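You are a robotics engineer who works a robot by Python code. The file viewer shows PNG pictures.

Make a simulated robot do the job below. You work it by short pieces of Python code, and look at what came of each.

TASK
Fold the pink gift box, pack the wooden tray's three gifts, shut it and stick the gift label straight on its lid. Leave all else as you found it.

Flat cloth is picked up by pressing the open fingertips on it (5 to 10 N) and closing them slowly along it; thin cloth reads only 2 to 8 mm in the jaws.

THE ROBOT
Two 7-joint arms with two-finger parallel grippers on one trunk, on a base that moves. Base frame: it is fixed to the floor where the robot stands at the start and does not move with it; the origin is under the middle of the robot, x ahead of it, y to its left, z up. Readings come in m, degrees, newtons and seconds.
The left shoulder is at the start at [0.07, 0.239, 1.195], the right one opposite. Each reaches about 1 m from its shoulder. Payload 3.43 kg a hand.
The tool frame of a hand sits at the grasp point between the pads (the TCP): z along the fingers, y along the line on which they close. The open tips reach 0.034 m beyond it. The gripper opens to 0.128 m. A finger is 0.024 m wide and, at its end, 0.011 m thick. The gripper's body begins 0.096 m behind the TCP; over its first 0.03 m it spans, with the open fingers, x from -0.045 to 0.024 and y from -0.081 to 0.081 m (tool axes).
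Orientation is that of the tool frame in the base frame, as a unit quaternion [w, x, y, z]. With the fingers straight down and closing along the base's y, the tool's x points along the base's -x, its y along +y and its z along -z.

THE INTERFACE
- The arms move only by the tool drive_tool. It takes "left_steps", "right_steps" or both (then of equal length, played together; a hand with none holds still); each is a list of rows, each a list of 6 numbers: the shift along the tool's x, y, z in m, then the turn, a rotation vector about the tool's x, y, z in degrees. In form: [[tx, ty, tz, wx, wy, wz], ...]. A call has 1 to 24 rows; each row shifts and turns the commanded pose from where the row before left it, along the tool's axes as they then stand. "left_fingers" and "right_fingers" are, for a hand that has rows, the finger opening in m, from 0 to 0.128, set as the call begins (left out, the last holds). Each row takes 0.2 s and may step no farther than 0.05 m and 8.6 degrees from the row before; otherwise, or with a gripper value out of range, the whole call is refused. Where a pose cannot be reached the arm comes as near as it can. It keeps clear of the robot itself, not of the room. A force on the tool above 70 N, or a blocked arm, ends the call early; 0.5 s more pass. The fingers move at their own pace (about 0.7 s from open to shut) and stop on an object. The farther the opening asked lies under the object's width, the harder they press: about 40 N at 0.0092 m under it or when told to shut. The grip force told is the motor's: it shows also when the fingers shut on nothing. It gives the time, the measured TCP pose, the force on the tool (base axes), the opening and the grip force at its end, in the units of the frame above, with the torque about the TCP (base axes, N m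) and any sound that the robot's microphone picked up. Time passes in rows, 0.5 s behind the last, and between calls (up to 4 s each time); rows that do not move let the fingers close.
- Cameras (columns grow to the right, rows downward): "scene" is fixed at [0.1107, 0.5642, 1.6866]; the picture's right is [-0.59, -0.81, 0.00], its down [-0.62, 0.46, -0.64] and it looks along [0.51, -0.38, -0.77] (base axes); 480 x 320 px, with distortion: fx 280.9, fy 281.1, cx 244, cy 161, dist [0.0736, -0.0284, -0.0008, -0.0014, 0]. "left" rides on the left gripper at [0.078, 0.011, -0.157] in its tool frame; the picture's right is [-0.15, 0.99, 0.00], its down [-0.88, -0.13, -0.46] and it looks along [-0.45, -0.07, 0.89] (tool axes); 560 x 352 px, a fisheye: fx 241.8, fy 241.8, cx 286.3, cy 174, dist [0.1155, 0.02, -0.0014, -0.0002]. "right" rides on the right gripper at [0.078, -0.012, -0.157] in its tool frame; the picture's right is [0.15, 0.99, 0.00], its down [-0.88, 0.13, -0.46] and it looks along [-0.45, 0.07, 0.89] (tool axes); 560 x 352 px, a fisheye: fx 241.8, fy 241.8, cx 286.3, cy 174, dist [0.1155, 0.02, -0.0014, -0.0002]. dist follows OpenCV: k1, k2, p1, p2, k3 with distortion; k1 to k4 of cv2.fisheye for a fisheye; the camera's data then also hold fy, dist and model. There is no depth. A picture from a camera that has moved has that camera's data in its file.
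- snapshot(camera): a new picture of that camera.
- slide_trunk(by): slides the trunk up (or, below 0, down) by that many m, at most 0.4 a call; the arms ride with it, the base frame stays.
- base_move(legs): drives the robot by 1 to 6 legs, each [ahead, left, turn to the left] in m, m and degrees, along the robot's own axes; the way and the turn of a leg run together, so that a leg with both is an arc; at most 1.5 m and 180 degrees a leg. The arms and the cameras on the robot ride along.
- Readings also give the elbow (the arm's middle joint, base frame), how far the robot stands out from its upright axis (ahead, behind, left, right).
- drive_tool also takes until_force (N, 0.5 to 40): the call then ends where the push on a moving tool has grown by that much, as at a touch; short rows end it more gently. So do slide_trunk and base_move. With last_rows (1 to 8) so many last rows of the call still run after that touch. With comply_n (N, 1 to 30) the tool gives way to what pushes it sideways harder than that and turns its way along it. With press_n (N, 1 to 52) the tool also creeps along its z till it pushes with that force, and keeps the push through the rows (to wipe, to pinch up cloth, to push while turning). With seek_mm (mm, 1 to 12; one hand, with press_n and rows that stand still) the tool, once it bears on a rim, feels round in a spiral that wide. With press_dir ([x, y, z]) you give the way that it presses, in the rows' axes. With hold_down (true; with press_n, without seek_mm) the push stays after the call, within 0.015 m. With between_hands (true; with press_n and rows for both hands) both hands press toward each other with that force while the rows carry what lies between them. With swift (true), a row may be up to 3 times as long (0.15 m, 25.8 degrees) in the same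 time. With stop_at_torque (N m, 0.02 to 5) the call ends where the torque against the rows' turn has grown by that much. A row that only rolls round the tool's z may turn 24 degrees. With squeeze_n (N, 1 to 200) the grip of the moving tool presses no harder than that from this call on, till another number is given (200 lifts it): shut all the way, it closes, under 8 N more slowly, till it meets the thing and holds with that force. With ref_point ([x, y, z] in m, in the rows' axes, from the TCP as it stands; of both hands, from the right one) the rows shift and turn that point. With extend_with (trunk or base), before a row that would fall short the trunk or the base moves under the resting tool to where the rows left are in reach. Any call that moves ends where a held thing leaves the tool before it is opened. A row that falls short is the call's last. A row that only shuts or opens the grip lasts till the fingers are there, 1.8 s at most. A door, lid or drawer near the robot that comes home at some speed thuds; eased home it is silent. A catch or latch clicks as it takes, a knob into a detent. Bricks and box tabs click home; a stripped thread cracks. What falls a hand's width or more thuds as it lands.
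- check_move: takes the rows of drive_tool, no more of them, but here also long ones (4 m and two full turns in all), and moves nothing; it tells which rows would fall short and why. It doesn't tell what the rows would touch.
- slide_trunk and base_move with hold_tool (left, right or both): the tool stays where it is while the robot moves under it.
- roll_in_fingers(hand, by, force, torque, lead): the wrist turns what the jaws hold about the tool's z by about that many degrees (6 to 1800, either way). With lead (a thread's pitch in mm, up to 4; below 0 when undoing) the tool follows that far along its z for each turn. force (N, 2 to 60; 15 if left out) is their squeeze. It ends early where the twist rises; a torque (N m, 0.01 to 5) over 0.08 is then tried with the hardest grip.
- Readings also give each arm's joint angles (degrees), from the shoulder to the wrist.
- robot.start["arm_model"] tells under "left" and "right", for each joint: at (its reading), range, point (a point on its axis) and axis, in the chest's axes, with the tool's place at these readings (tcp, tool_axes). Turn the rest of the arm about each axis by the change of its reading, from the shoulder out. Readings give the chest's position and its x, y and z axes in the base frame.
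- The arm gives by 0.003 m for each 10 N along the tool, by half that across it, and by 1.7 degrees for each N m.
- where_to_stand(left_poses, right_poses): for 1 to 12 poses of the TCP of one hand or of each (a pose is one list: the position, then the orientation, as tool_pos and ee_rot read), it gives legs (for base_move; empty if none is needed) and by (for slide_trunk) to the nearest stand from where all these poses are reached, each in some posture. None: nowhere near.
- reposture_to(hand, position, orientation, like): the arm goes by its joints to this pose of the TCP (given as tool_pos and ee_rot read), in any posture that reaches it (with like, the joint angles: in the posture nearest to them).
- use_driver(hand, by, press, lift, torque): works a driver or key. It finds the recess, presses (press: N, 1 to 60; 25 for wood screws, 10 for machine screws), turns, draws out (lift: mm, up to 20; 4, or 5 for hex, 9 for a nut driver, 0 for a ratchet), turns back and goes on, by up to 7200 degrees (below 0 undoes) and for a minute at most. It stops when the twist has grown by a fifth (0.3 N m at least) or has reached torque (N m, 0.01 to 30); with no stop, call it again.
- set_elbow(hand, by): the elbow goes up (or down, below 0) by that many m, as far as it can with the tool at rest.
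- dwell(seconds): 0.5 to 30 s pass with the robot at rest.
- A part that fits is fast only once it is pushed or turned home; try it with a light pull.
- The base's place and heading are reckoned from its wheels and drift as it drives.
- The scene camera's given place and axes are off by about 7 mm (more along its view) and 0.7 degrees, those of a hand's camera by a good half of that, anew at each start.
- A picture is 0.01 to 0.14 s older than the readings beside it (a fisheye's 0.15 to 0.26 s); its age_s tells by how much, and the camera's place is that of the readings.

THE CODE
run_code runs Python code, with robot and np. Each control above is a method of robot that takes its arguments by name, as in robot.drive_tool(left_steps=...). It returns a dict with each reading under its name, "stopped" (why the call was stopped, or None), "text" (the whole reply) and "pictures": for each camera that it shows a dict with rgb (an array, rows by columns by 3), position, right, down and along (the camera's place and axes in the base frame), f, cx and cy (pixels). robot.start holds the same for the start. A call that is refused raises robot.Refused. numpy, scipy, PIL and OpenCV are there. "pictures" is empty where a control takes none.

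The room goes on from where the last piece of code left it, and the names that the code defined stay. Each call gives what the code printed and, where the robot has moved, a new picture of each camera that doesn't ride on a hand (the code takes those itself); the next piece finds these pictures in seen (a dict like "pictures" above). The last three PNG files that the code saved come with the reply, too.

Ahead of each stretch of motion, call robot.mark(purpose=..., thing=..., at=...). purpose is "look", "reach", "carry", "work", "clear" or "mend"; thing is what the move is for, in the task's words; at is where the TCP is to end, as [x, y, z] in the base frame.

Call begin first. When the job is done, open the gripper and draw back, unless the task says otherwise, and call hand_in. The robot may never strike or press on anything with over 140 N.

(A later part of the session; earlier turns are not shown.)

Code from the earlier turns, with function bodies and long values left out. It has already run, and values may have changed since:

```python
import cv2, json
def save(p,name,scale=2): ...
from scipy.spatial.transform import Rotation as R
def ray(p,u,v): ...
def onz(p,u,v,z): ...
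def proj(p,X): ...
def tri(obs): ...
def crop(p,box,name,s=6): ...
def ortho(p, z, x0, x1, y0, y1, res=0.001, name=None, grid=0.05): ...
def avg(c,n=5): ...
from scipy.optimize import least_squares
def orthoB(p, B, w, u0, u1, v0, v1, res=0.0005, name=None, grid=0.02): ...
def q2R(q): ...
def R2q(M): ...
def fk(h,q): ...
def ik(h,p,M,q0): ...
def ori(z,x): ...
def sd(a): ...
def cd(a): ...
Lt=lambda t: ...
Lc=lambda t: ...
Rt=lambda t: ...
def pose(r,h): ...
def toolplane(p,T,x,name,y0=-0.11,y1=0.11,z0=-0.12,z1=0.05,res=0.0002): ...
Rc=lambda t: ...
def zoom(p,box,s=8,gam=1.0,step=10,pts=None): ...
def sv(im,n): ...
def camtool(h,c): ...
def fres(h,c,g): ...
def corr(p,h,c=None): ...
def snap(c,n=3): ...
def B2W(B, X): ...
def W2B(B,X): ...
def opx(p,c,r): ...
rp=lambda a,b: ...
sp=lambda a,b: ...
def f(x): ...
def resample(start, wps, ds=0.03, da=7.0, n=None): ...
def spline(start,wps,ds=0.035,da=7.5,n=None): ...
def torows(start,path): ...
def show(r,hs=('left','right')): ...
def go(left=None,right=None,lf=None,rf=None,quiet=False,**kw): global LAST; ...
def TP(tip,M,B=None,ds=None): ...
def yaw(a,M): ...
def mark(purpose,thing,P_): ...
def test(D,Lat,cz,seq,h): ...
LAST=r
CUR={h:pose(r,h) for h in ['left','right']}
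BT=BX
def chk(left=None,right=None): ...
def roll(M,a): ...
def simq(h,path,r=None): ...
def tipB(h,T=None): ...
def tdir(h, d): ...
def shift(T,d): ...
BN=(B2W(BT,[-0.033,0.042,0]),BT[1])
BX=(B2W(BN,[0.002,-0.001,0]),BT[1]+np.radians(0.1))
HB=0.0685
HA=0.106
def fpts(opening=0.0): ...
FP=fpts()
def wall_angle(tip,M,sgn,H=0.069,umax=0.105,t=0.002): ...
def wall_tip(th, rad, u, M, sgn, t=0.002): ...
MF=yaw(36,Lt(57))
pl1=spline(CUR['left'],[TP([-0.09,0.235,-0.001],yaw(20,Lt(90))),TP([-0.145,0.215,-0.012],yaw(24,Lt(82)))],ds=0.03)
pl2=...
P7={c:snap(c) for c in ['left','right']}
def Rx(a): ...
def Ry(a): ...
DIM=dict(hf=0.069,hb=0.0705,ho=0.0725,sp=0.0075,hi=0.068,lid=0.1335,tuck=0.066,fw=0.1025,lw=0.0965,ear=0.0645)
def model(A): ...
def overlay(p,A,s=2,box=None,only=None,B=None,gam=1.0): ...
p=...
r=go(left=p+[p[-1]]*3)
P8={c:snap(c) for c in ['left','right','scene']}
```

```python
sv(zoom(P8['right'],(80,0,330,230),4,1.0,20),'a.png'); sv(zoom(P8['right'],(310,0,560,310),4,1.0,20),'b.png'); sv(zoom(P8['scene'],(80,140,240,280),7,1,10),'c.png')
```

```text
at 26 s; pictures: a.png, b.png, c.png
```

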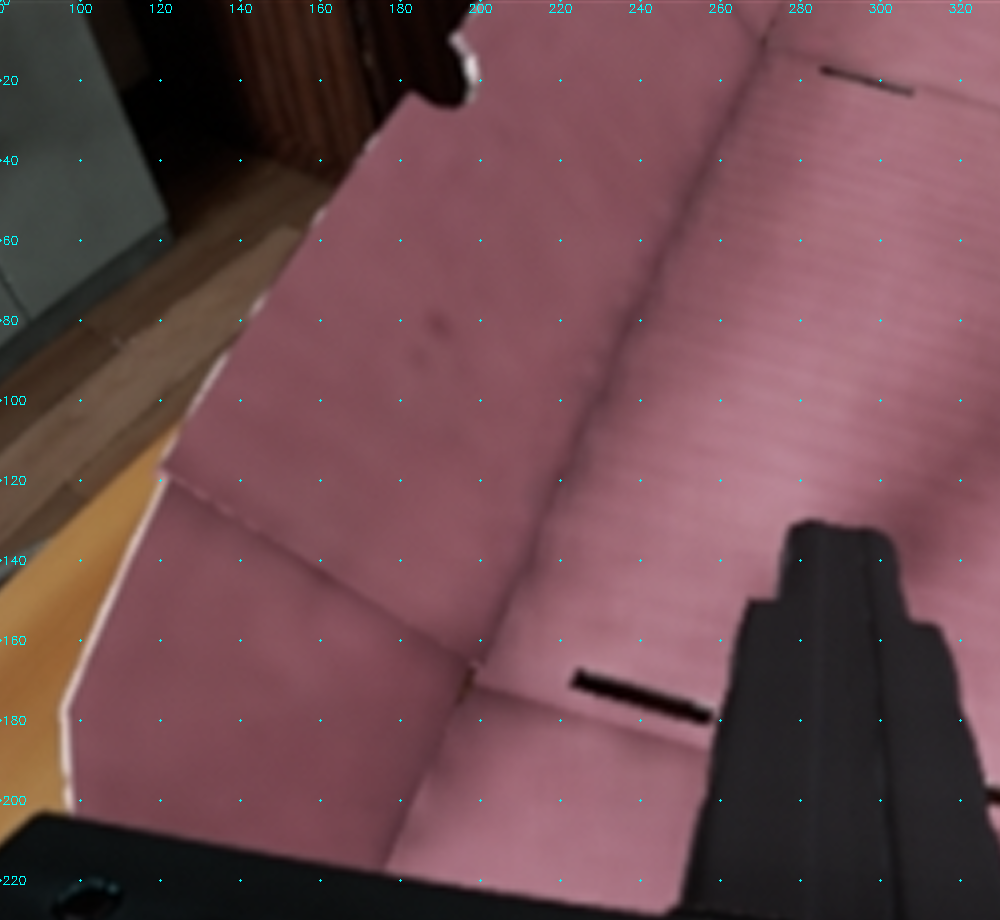

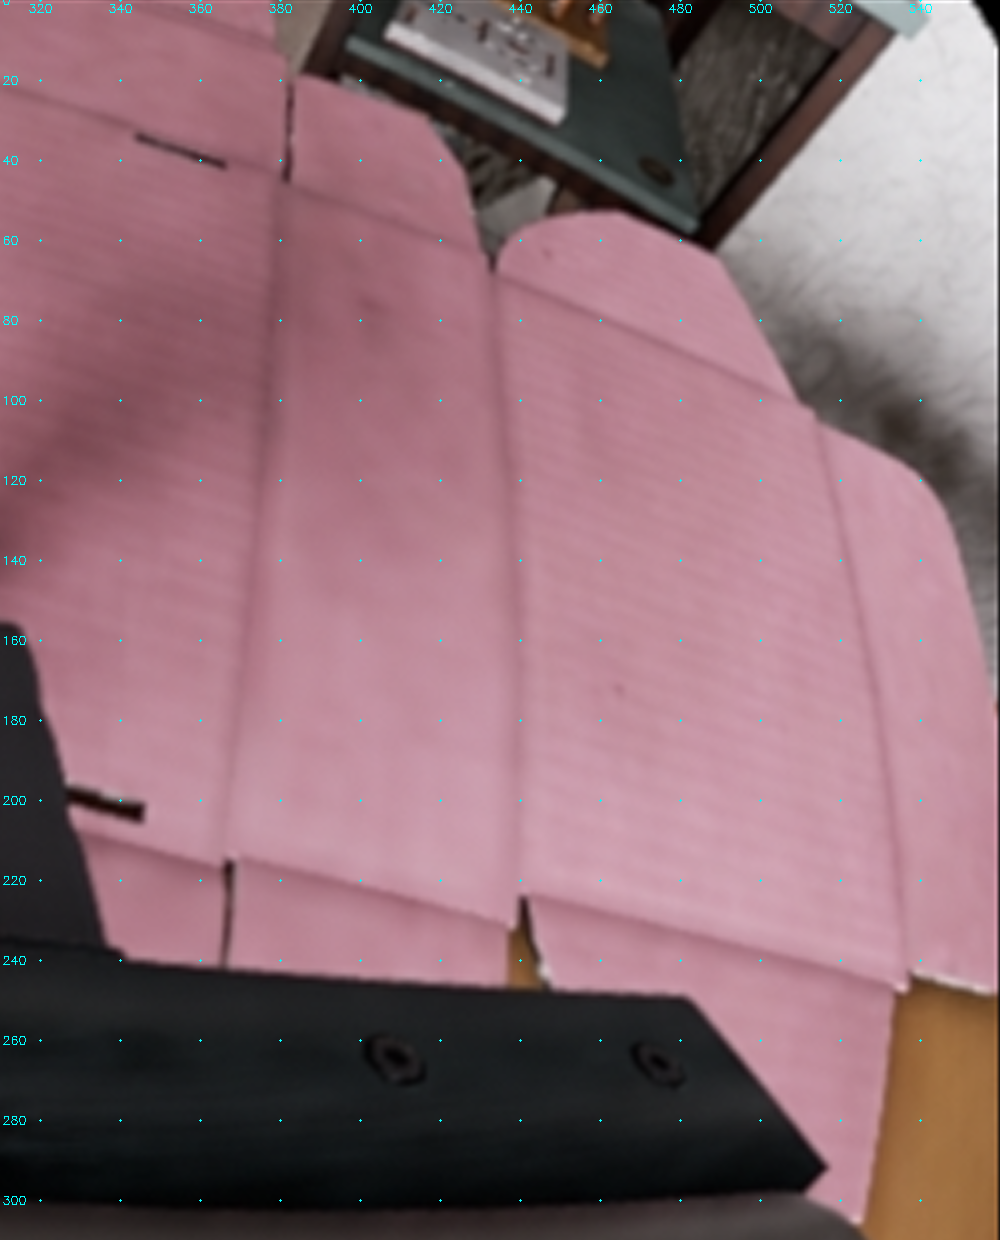

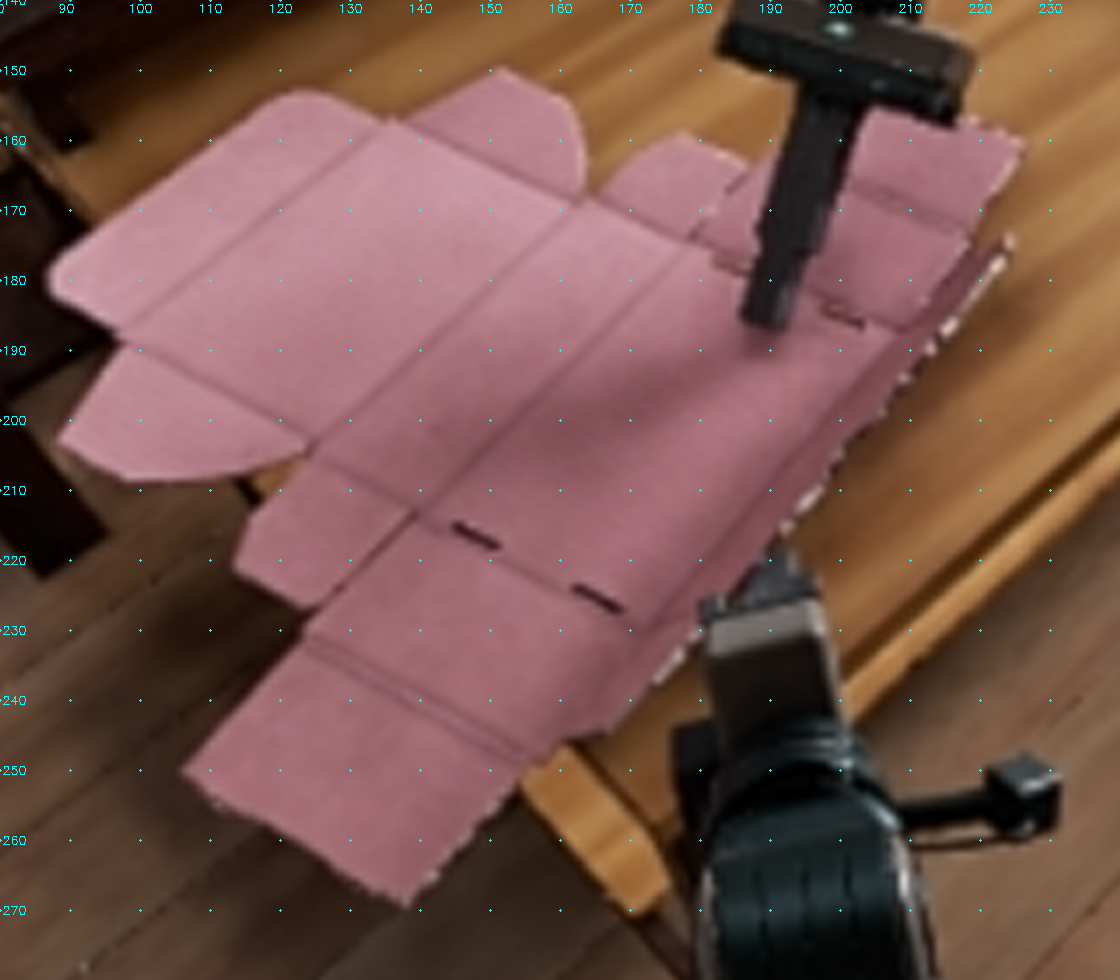

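```python
def mpt(A,key):
    if isinstance(key[0],str):
        P_=model(A)[key[0]]
        if len(key)==2: return P_[key[1]]
        return P_[key[1]]*(1-key[3])+P_[key[2]]*key[3]
    return np.array(key,float)
def fitbox(obs,A0,free,pose_free=(0,1,2,3,4,5),x0=None,verbose=True):
    # obs: (pic,key,u,v); pose = dv,du,dw (mm), roll(v),pitch(u),yaw (deg) relative to BX
    x0=np.zeros(6) if x0 is None else np.array(x0,float)
    def un(x):
        ps=x0.copy(); ps[list(pose_free)]=x[:len(pose_free)]; A=dict(A0); A.update(dict(zip(free,x[len(pose_free):]))); return ps,A
    def f(x):
        ps,A=un(x); Rm=R.from_euler('xyz',ps[3:],degrees=True).as_matrix(); r=[]
        for p,key,u,v in obs: r+=list(proj(p,B2W(BX,Rm@mpt(A,key)+ps[:3]/1000))[0]-[u,v])
        return r
    s=least_squares(f,np.r_[x0[list(pose_free)],[A0.get(k,0) for k in free]],loss='soft_l1'); ps,A=un(s.x)
    if verbose: print('pose',np.round(ps,1),{k:round(float(A[k]),1) for k in free},'res',np.round(s.fun,1))
    return ps,A
p=P8['right']
ob=[(p,(-.0505,-.101,0),223.5,169.5),(p,(-.0225,-.101,0),257.7,179.3),(p,(.0505,-.101,0),346,203),(p,(-.0505,.101,0),285.3,17.5),(p,(-.0225,.101,0),308.3,23),(p,(.0225,.101,0),344,34),(p,(.0505,.101,0),366.5,41.3),(p,(.070,-.1045,0),367,215),
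 (p,('F',3),120,118.5),(p,('F',3,2,0.451),183,23.5),(p,('F',3,2,0.549),192,8.5)]
ps,A=fitbox(ob,dict(F=60),['F'])
r=robot.dwell(seconds=0.5) if False else None
```

```text
pose [26.1 -5.1 14.4  8.1  2.4 -7.5] {'F': 47.3} res [-0.1  0.5 -0.   0.4 -0.1  1.1 -0.2 -1.1 -0.3 -0.3  0.4 -0.1 -0.1  0.2
  0.2 -0.9  0.4 -1.7 -1.1  0.1  0.8  0.9]
at 26 s; pictures: none, as the robot has not moved
```

```python
def newB(ps): return (B2W(BX,[ps[0]/1000,ps[1]/1000,0]),BX[1]+np.radians(ps[5]))
BO=BX; BX=newB([25,-3,0,0,0,-7.5])
print(tipB('left'),tipB('right'))
def Hold(pitch,lean): return Rx(lean)@Ry(-pitch)@Lt(0)
MH=Hold(27,17); print(np.round(MH,2))
MF2=yaw(40,Lt(57))
pr=spline(CUR['right'],[TP([-0.008,-0.058,0.04],Rc(55)) if False else TP([-0.008,-0.058,0.042],roll(Hold(6,46),72)),TP([0.005,-0.035,0.04],roll(Hold(18,28),32)),TP([0.015,-0.025,0.022],MH)],da=8)
pl=spline(CUR['left'],[TP([-0.108,0.058,0.03],MF2),TP([-0.123,0.055,0.010],MF2)],n=5)
print(len(pr),wall_angle([-0.123,0.055,0.010],MF2,-1))
pr=[CUR['right']]*2+pr
chk(pl,pr); simq('right',pr)
for p in pr[::2]: print(np.round(tipB('right',p),3),np.round(R.from_euler('z',-BX[1]).as_matrix()@p[1][:,2],2), np.round(W2B(BX,p[0]+p[1]@[0.024,0.072,-0.096]),3), np.round(W2B(BX,p[0]+p[1]@[0.024,-0.072,-0.096]),3),np.round(W2B(BX,p[0]+p[1]@[-0.045,-0.072,-0.096]),3))
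```

```text
[-0.10425543  0.05586991  0.05053894] [-0.00502453 -0.07029218  0.00913439]
[[-0.89  0.    0.45]
 [ 0.13  0.96  0.26]
 [-0.43  0.29 -0.85]]
14 33.372046610600876
every row is in reach
2 [ 46.  44. -58. 103. -85.  55. -55.] 0.0 elb [-0.21 -0.54  0.18]
5 [  51.   44.  -62.  114. -107.   58.  -47.] 0.0 elb [-0.19 -0.53  0.2 ]
8 [  57.   40.  -68.  117. -119.   66.  -54.] 0.0 elb [-0.16 -0.5   0.21]
11 [  62.   36.  -75.  119. -129.   73.  -63.] 0.0 elb [-0.14 -0.47  0.23]
14 [  67.   32.  -83.  118. -136.   78.  -75.] 0.0 elb [-0.12 -0.44  0.25]
15 [  68.   30.  -86.  118. -139.   79.  -79.] 0.0 elb [-0.11 -0.43  0.25]
[-0.005 -0.07   0.009] [-0.1   0.82 -0.56] [ 0.078 -0.154  0.103] [-0.065 -0.173  0.102] [-0.06  -0.211  0.045]
[-0.008 -0.065  0.026] [-0.03  0.78 -0.62] [ 0.063 -0.143  0.134] [-0.079 -0.162  0.117] [-0.067 -0.204  0.063]
[-0.008 -0.057  0.042] [ 0.11  0.7  -0.71] [ 0.037 -0.119  0.172] [-0.098 -0.144  0.126] [-0.074 -0.191  0.082]
[-0.005 -0.049  0.041] [ 0.16  0.61 -0.77] [ 0.021 -0.087  0.184] [-0.098 -0.137  0.121] [-0.061 -0.186  0.09 ]
[-0.    -0.041  0.04 ] [ 0.22  0.53 -0.82] [ 0.003 -0.056  0.19 ] [-0.095 -0.131  0.115] [-0.047 -0.177  0.099]
[ 0.005 -0.035  0.04 ] [ 0.31  0.45 -0.84] [-0.019 -0.03   0.189] [-0.091 -0.127  0.111] [-0.035 -0.168  0.11 ]
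[ 0.009 -0.03   0.036] [ 0.36  0.36 -0.86] [-0.037 -0.008  0.177] [-0.081 -0.127  0.109] [-0.02  -0.157  0.121]
[ 0.013 -0.027  0.027] [ 0.42  0.29 -0.86] [-0.056  0.008  0.156] [-0.071 -0.125  0.104] [-0.008 -0.142  0.129]
at 26 s; pictures: scene
```

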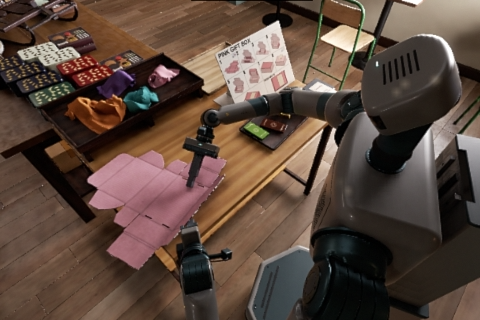

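```python
mark('mend','pink gift box',pr[-1])
r=go(pl,pr)
P9={c:snap(c) for c in ['left','right','scene']}
sv(overlay(P9['left'],dict(F=33)),'l.png'); sv(overlay(P9['right'],dict(F=33)),'r.png')
```

```text
t 30.2 stopped: None
left tip(v,u,w) [-123.7   54.6   11.2] z [ 0.54 -0.65 -0.54] F [-0.8 -0.4 -0.5] M [-0.    0.01  0.01] w 0.0 19.3 q [  9.  40. -35. 135.  43. -54.  87.] err [-0.7 -0.2  1. ] 0.4
right tip(v,u,w) [ 12.4 -24.7  19. ] z [ 0.45  0.25 -0.86] F [0.8 0.1 0. ] M [0.   0.   0.01] w 0.0 31.1 q [  69.   30.  -88.  120. -139.   80.  -78.] err [-2.4  0.8 -2.8] 1.0
  | left joints allow a turn about the tool's z of: [360.0, -130.0]
  | right joints allow a turn about the tool's z of: [290.0, -140.0]
at 30 s; pictures: scene, l.png, r.png
```

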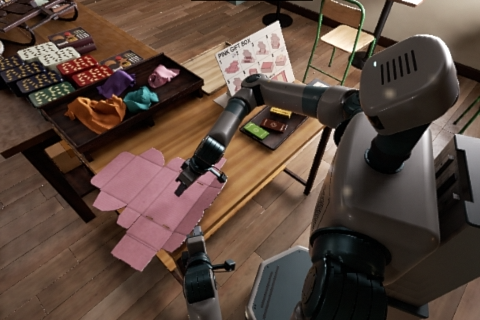

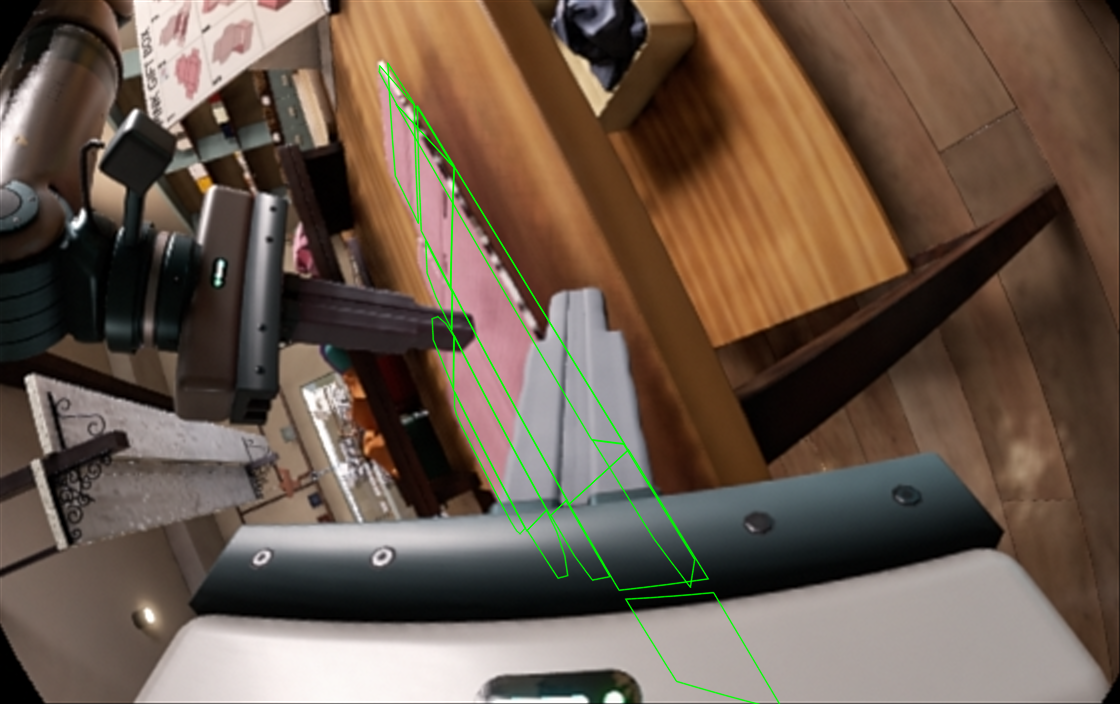

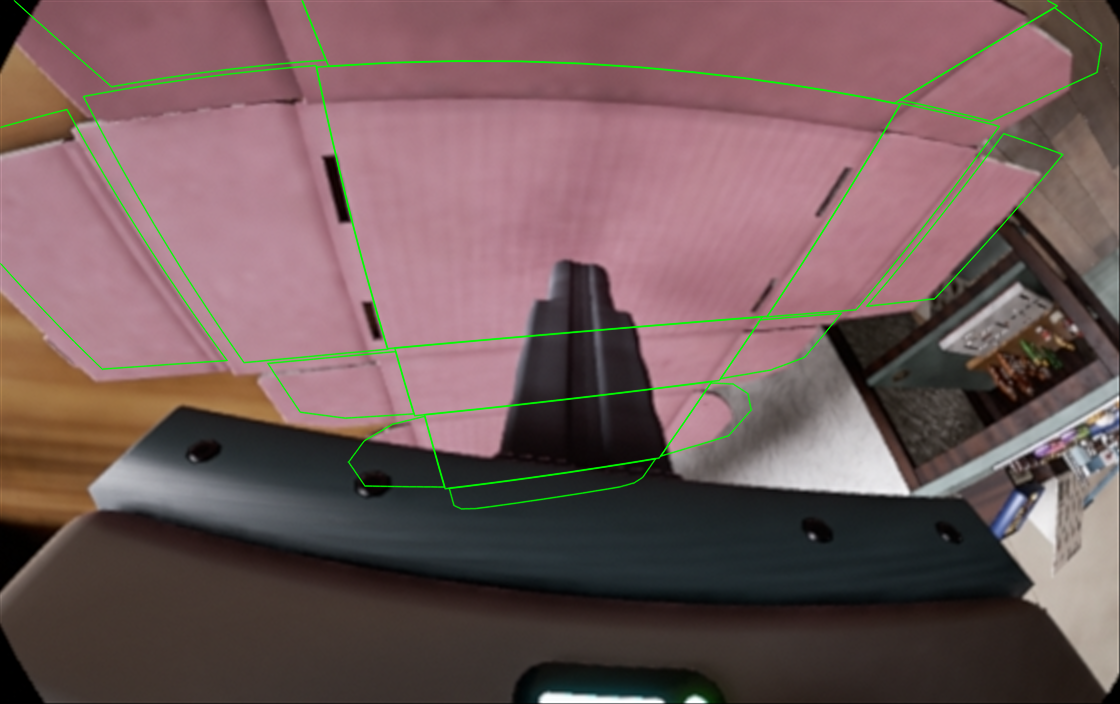

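```python
def slots(p,pts,s=2):
    keys=[(-.0505,-.101,0),(-.0225,-.101,0),(.0225,-.101,0),(.0505,-.101,0),(-.0505,.101,0),(-.0225,.101,0),(.0225,.101,0),(.0505,.101,0)]
    return [(p,k,a[0]/s,a[1]/s) for k,a in zip(keys,pts) if a is not None]
p=P9['right']
ob=slots(p,[(329,156),(345,222),(368,302),(379,339),(849,168),(818,216),(773,280),(754,311)])+[(p,('FL',2),536,25),(p,('FL',1),535,46.5),(p,('iR',2),47.5,190),(p,('iL',3),519.5,86.5)]
ps,A=fitbox(ob,dict(F=20),['F'])
ps,A=fitbox(ob,dict(F=20),['F'],pose_free=(0,1,5))
Bn=newB(ps)
sv(overlay(P9['left'],A,B=Bn,s=4,box=(160,10,400,270)),'l.png'); sv(overlay(P9['right'],A,B=Bn),'r.png')
```

```text
pose [10.2 -6.9  2.4 -0.3  1.8 -0.7] {'F': 7.8} res [ -0.6  -0.3  -0.1   0.   -0.4   0.1  -0.2   0.4   0.8  -1.5   0.6  -1.3
   1.7  -1.3   0.   -0.5  -9.4   3.7 -49.1  25.    0.7   0.4   3.3   0.6]
pose [11.6 -7.1  0.   0.   0.  -0.4] {'F': 10.5} res [  0.1  -1.4   0.4  -1.    0.   -0.3   0.2   0.5  -2.3  -3.   -1.5  -2.2
   0.8  -1.4  -0.4  -0.  -12.9   2.6 -52.3  23.2   2.9   0.4   1.3  -1. ]
at 30 s; pictures: l.png, r.png
```

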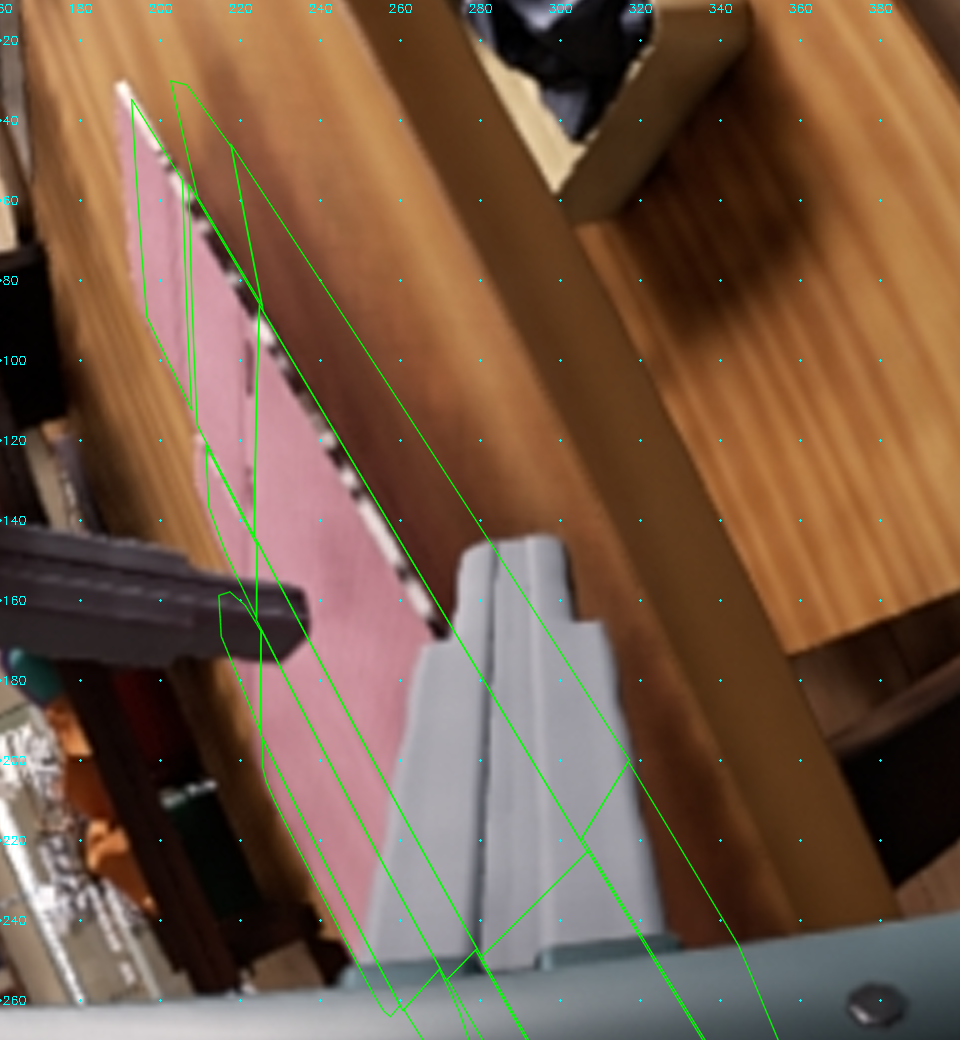

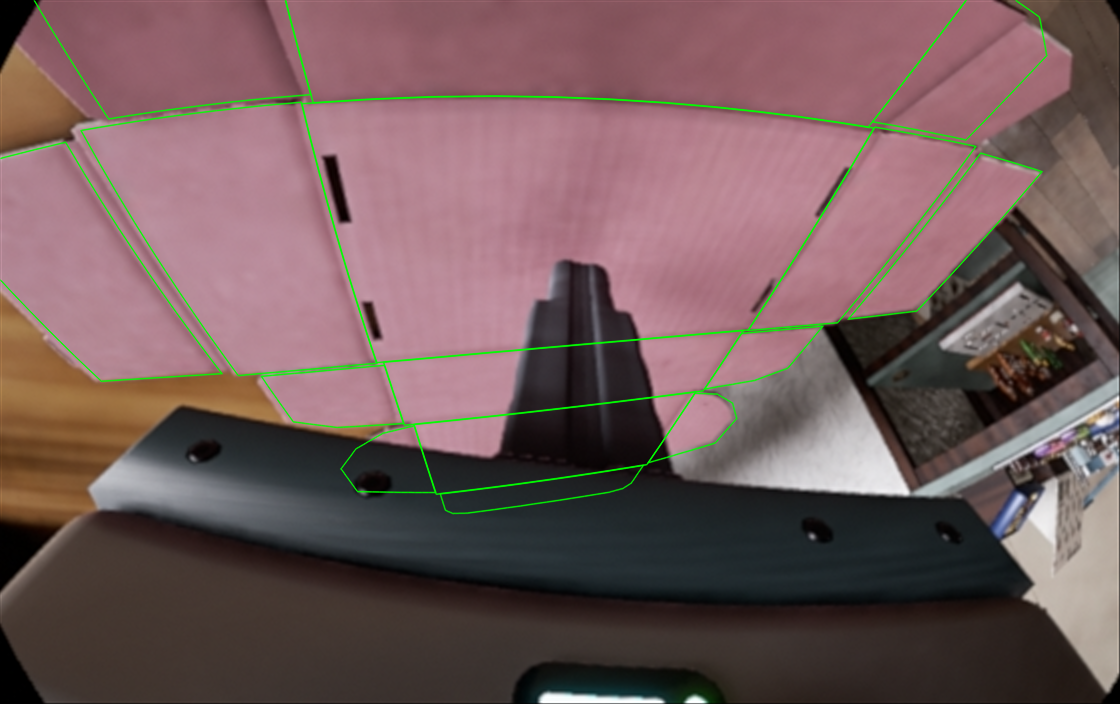

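```python
ob=slots(p,[(329,156),(345,222),(368,302),(379,339),(849,168),(818,216),(773,280),(754,311)])+[(p,('FL',3),536,25),(p,('FL',2),535,46.5),(p,('FL',4),515,11),(p,('iR',2),47.5,190),(p,('iL',3),519.5,86.5)]
ps,A=fitbox(ob,dict(F=20),['F'])
Bn=newB(ps); BX=Bn
print(tipB('left'),tipB('right',pose(LAST,'right')),wall_angle(tipB('left'),MF2,-1),np.degrees(BX[1]),W2B(BT,BX[0]))
sv(overlay(P9['left'],A,B=Bn,s=4,box=(160,10,400,270)),'l.png')
```

```text
pose [10.7 -6.6  2.3 -0.6  2.2 -1.1] {'F': 23.3} res [ 0.1 -0.1  0.3  0.2 -0.3  0.1 -0.4  0.3  0.5 -0.4  0.2 -0.5  1.1 -0.9
 -0.7 -0.3 -0.1  3.9  0.1 -2.3 -3.5  0.3 -0.3  0.2  1.9  1.8]
[-0.13477806  0.05912364  0.01      ] [ 0.00211867 -0.01800149  0.01898541] 26.310755842282052 25.081825247711528 [0.00371554 0.03010093 0.        ]
at 30 s; pictures: l.png
```

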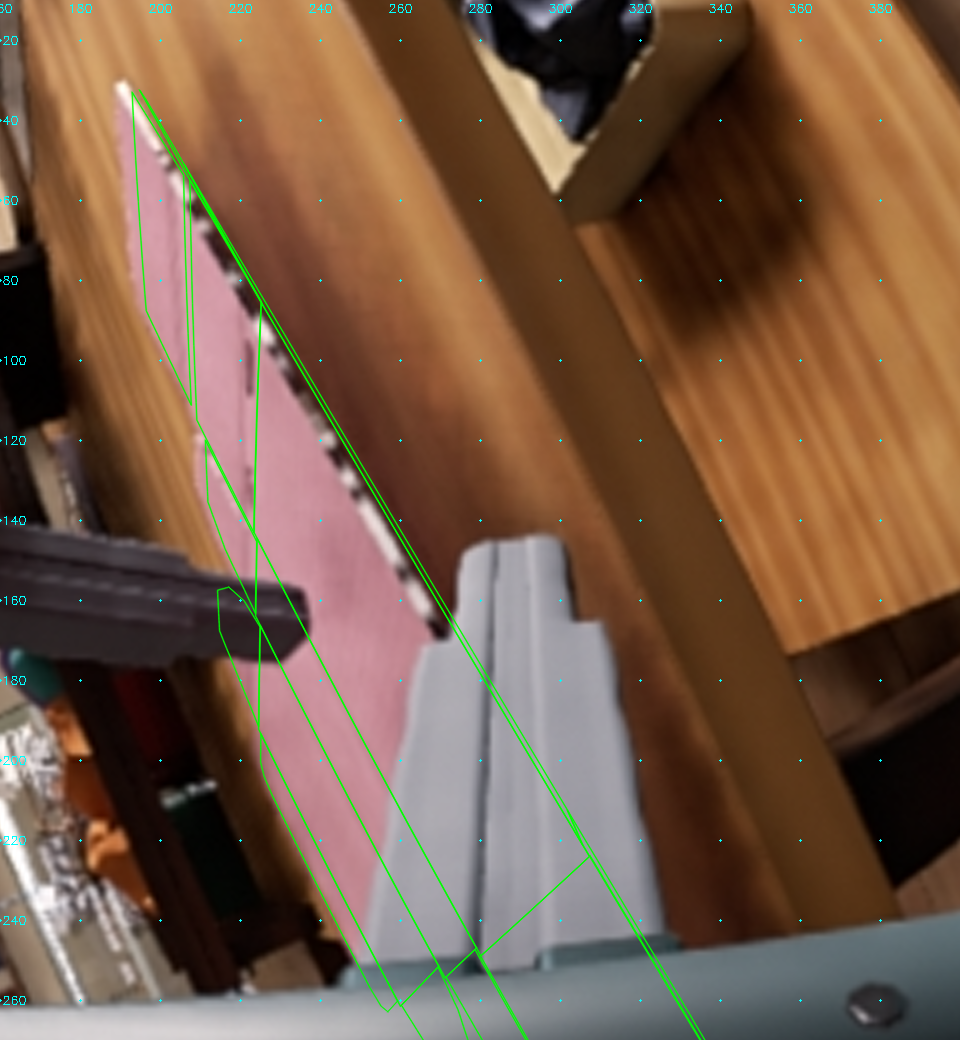

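```python
CUR['right']=pose(LAST,'right'); CUR['left']=pose(LAST,'left')
MF2=R.from_euler('z',-BX[1]).as_matrix()@CUR['left'][1]
p=resample(CUR['right'],[TP([0.014,-0.023,0.0115],MH,ds=0.006)])
mark('reach','pink gift box',p[-1])
r=go(right=p,quiet=True)
mark('work','pink gift box',p[-1])
r=go(right=[CUR['right']]*5,press_n=35,press_dir=tdir('right',[0,0,-1]),hold_down=True)
P10=snap('right'); sv(overlay(P10,dict(F=25)),'r.png')
```

```text
t 32.4 stopped: None
right tip(v,u,w) [ 14.  -25.4   4.4] z [ 0.47  0.27 -0.84] F [-3.4 -5.6 34.2] M [ 0.03 -0.07 -0.03] w 0.0 30.1 q [  67.   31.  -88.  117. -142.   77.  -78.] err [-0.4 -2.8 -7.5] 1.2
  | left_mean force: [0.04, -0.07, -0.79]
  | right_mean force: [-0.03, -2.61, 15.13]
  | right_still pressing with: 35
  | right joints allow a turn about the tool's z of: [290.0, -140.0]
at 32 s; pictures: scene, r.png
```

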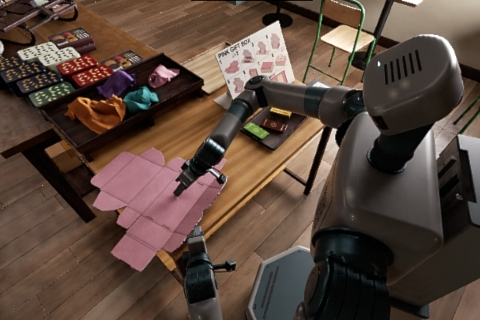

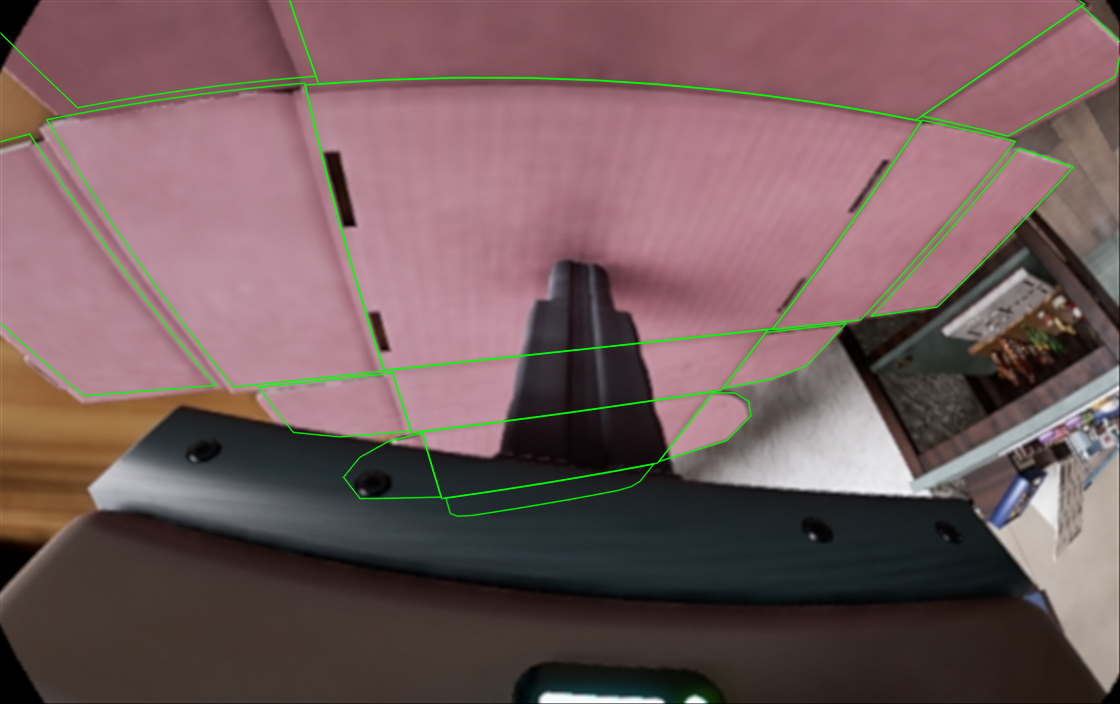

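```python
ths=[35,47,59,71,83,94,104,112,118]
p=[TP(wall_tip(th,0.058-0.006*th/118,0.055,MF2,-1),MF2) for th in ths]
print([np.round(tipB('left',x),3) for x in p[:2]],tipB('left'))
mark('work','front wall of the pink gift box',p[-1])
r=go(left=p+[p[-1]]*3); show(r,['right'])
P11={c:snap(c) for c in ['left','right']}
sv(overlay(P11['left'],dict(F=117)),'l.png'); sv(overlay(P11['right'],dict(F=117)),'r.png')
```

```text
[array([-0.124,  0.055,  0.018]), array([-0.119,  0.055,  0.029])] [-0.13542305  0.05875727  0.01117297]
t 34.9 stopped: None
left tip(v,u,w) [-54.4  54.9  52.2] z [ 0.55 -0.64 -0.54] F [-3.5 -0.6 -0.4] M [ 0.02  0.1  -0.06] w 0.0 19.4 q [ 22.  35. -35. 126.  51. -60.  86.] err [-0.6 -0.1  1.2] 0.3
  | left_mean force: [-3.06, -2.17, -0.85]
  | right_mean force: [-0.84, -6.07, 33.84]
  | right_still pressing with: 35
  | left joints allow a turn about the tool's z of: [360.0, -120.0]
t 34.9 stopped: None
right tip(v,u,w) [ 14.2 -25.5   4.4] z [ 0.47  0.27 -0.84] F [-3.8 -4.6 34.4] M [ 0.02 -0.08 -0.01] w 0.0 31.8 q [  67.   31.  -88.  118. -142.   77.  -78.] err [0.1 0.  0. ] 0.2
  | left_mean force: [-3.06, -2.17, -0.85]
  | right_mean force: [-0.84, -6.07, 33.84]
  | right_still pressing with: 35
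  | left joints allow a turn about the tool's z of: [360.0, -120.0]
at 35 s; pictures: scene, l.png, r.png
```

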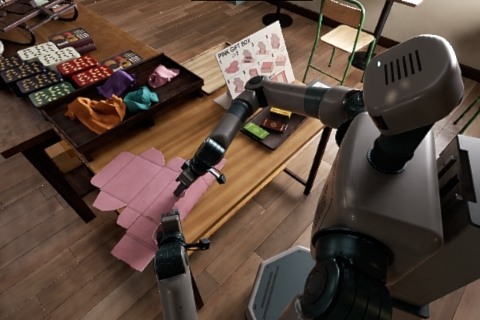

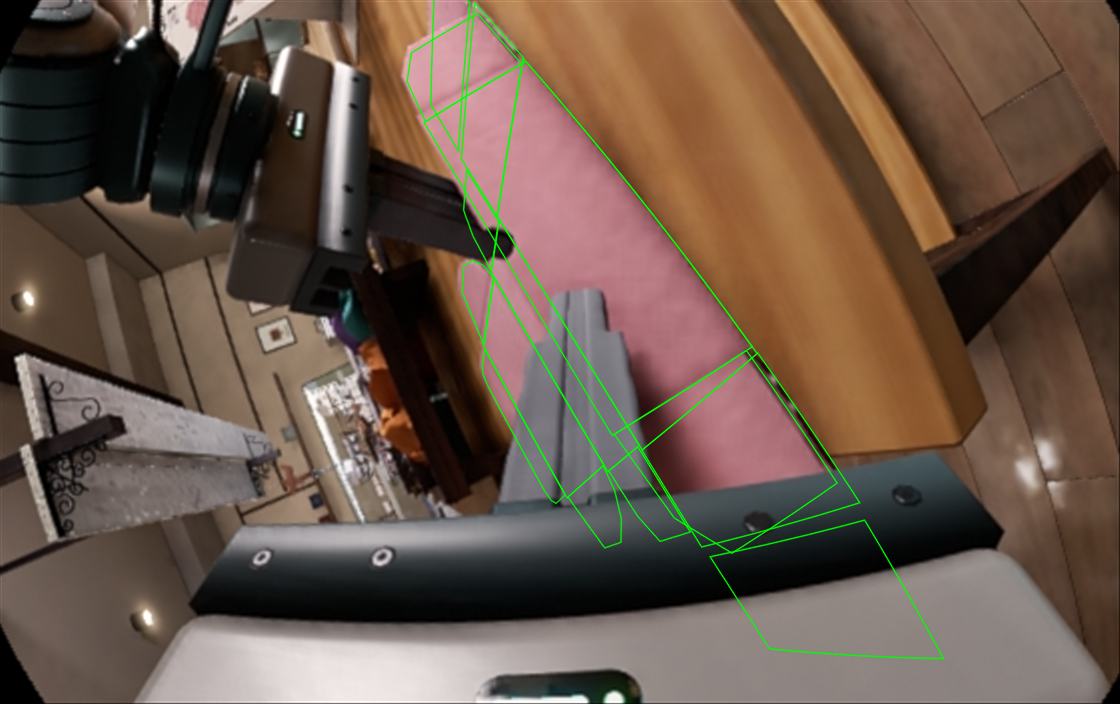

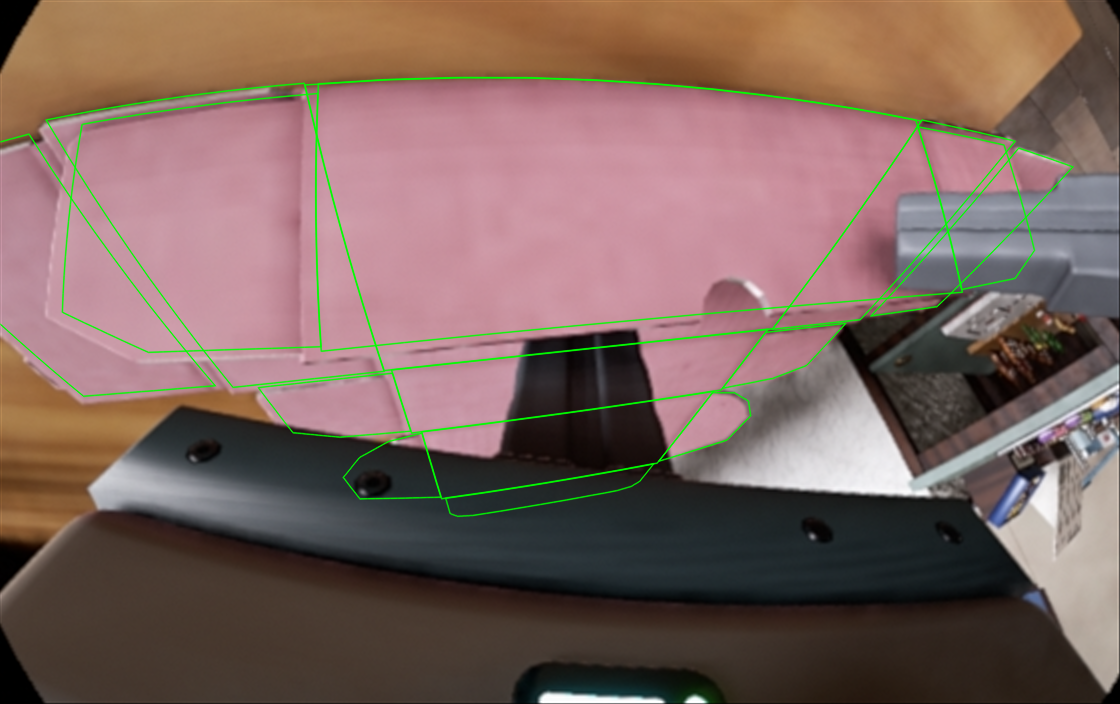

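```python
def ear_tip(e,rad,z,M,sgn,su,t=0.002,lean=0):
    d=np.array([-sgn*sd(e),su*cd(e),0]); n=np.array([-sgn*cd(e),-su*sd(e),0])
    C=np.array([[x,y,0] for x in (-.012,.012) for y in (-.011,.011)])@M.T
    i=np.argsort(-(C@n)); c=C[i[0]]
    return np.array([sgn*(HB+z*np.tan(np.radians(lean))),su*DIM['fw'],z])+d*(rad-0.5*(c@d))-n*(c@n+t)
def ear_angle(tip,M,sgn,su,t=0.002):
    X=np.array(tip)+FP@M.T; a=su*X[:,1]-DIM['fw']; b=-(sgn*X[:,0]-HB); r_=np.hypot(a,b); m=(r_<DIM['ear'])&(X[:,2]<0.066)
    return np.degrees(np.max(np.arctan2(b[m],a[m])+t/r_[m])) if m.any() else None
ME=yaw(35,Lt(57))
for e in [0,30,60,90,118]:
    tp=ear_tip(e,0.048,0.034,ME,-1,1); print(e,np.round(tp,3),ear_angle(tp,ME,-1,1))
p=spline(CUR['left'],[TP(wall_tip(95,0.052,0.062,MF2,-1),MF2),TP([-0.099,0.095,0.044],MF2),TP([-0.103,0.148,0.035],ME)],ds=0.022)
mark('reach','front left ear of the pink gift box',p[-1])
r=go(left=p)
P12={c:snap(c) for c in ['left','right']}
sv(overlay(P12['left'],dict(F=90)),'l.png'); sv(overlay(P12['right'],dict(F=90)),'r.png')
```

```text
0 [-0.084  0.15   0.034] -0.0006486961540406027
30 [-0.057  0.147  0.034] 29.99946286676336
60 [-0.026  0.137  0.034] 59.99899186933517
90 [-0.017  0.116  0.034] 89.99915233335825
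118 [-0.019  0.094  0.034] 117.99930811114024
t 37.4 stopped: None
left tip(v,u,w) [-102.5  147.9   35.6] z [ 0.48 -0.69 -0.55] F [-0.1  0.   0.3] M [-0.   -0.03  0.01] w 0.0 19.5 q [ 16.  53. -32. 125.  73. -46.  68.] err [ 0.5 -0.1  0.7] 0.2
  | right_still pressing with: 35
  | left joints allow a turn about the tool's z of: [360.0, -110.0]
at 37 s; pictures: scene, l.png, r.png
```

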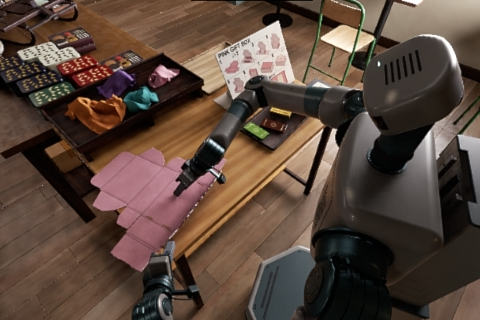

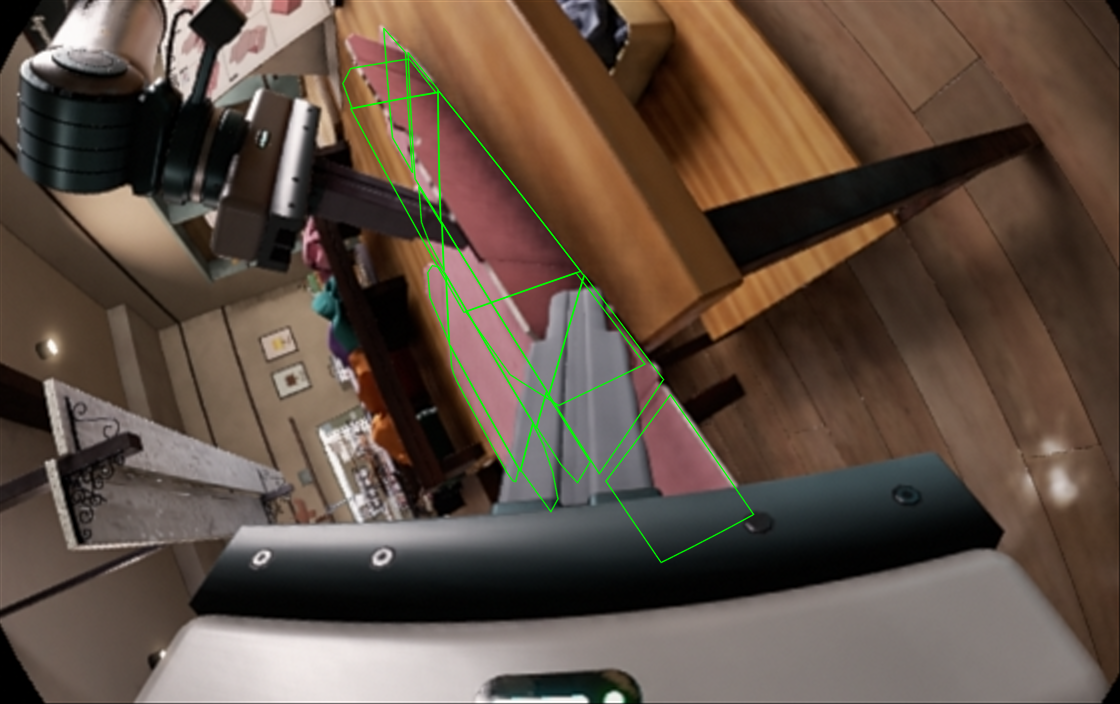

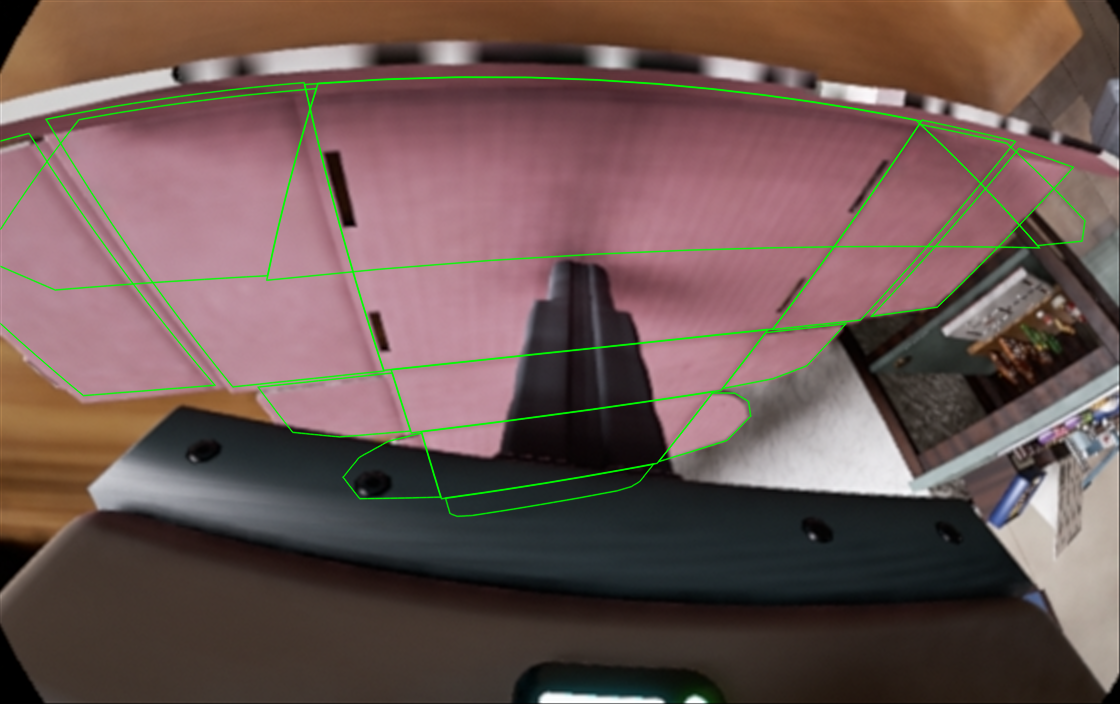

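```python
p=P12['right']
def line_angle(p,key,i,j,pts,A0,var,rng):
    best=[]
    for a in rng:
        A=dict(A0); A[var]=a; P_=model(A)[key]; uv=proj(p,B2W(BX,P_[i]+np.linspace(-0.2,1.2,300)[:,None]*(P_[j]-P_[i])))
        best.append(np.mean([np.min(np.linalg.norm(uv-q,axis=1)) for q in pts]))
    k=int(np.argmin(best)); return rng[k],best[k]
print(line_angle(p,'F',2,3,np.array([(450,64),(250,75),(760,89)])/2,{},'F',np.arange(40,80,0.5)))
Tl=pose(LAST,'left')
fp=Tl[0]+(FP+[0,0,0.034])@Tl[1].T
sv(zoom(P12['right'],(440,0,560,130),8,0.8,20,pts=proj(p,fp[::7])),'a.png')
sv(overlay(P12['left'],dict(F=58),s=4,box=(160,0,400,260),only=['F','FL','FR','oL']),'b.png')
print(LAST['text'])
```

```text
(np.float64(64.0), np.float64(1.7369701003545561))
time: 37.4
left_tool_pos: [0.5077, 0.5495, 0.8572]
left_ee_rot: [0.238, -0.44, 0.762, -0.412]
left_wrist_force: [-0.1, 0.0, 0.3]
left_moment: [0.01, -0.03, 0.01]
left_gripper_width: 0.0
left_gripper_force: 19.5
left_joint angles: [16.4, 53.1, -32.4, 124.6, 73.3, -46.5, 67.6]
left_elbow: [0.005, 0.6992, 0.9424]
right_tool_pos: [0.7011, 0.4128, 0.836]
right_ee_rot: [0.2, -0.179, 0.943, 0.197]
right_wrist_force: [0.0, -6.5, 33.6]
right_still pressing with: 35
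right_moment: [0.01, -0.04, 0.01]
right_gripper_width: 0.0
right_gripper_force: 30.8
right_joint angles: [67.2, 31.0, -88.2, 117.5, -141.8, 76.7, -78.4]
right_elbow: [0.7669, 0.0018, 1.0498]
left joints allow a turn about the tool's z of: [360.0, -110.0]
trunk travel left (down, up): [-0.675, 0.265]
robot x, y, heading: [0.1727, 0.1276, 33.5]
stands out: [0.623, 0.299, 0.659, 0.498]
chest position: [0.1749, 0.1286, 1.1954]
chest axes: [[0.8346, 0.5509, 0.0002], [-0.5509, 0.8346, -0.0005], [-0.0005, 0.0003, 1.0]]
at 37 s; pictures: a.png, b.png
```

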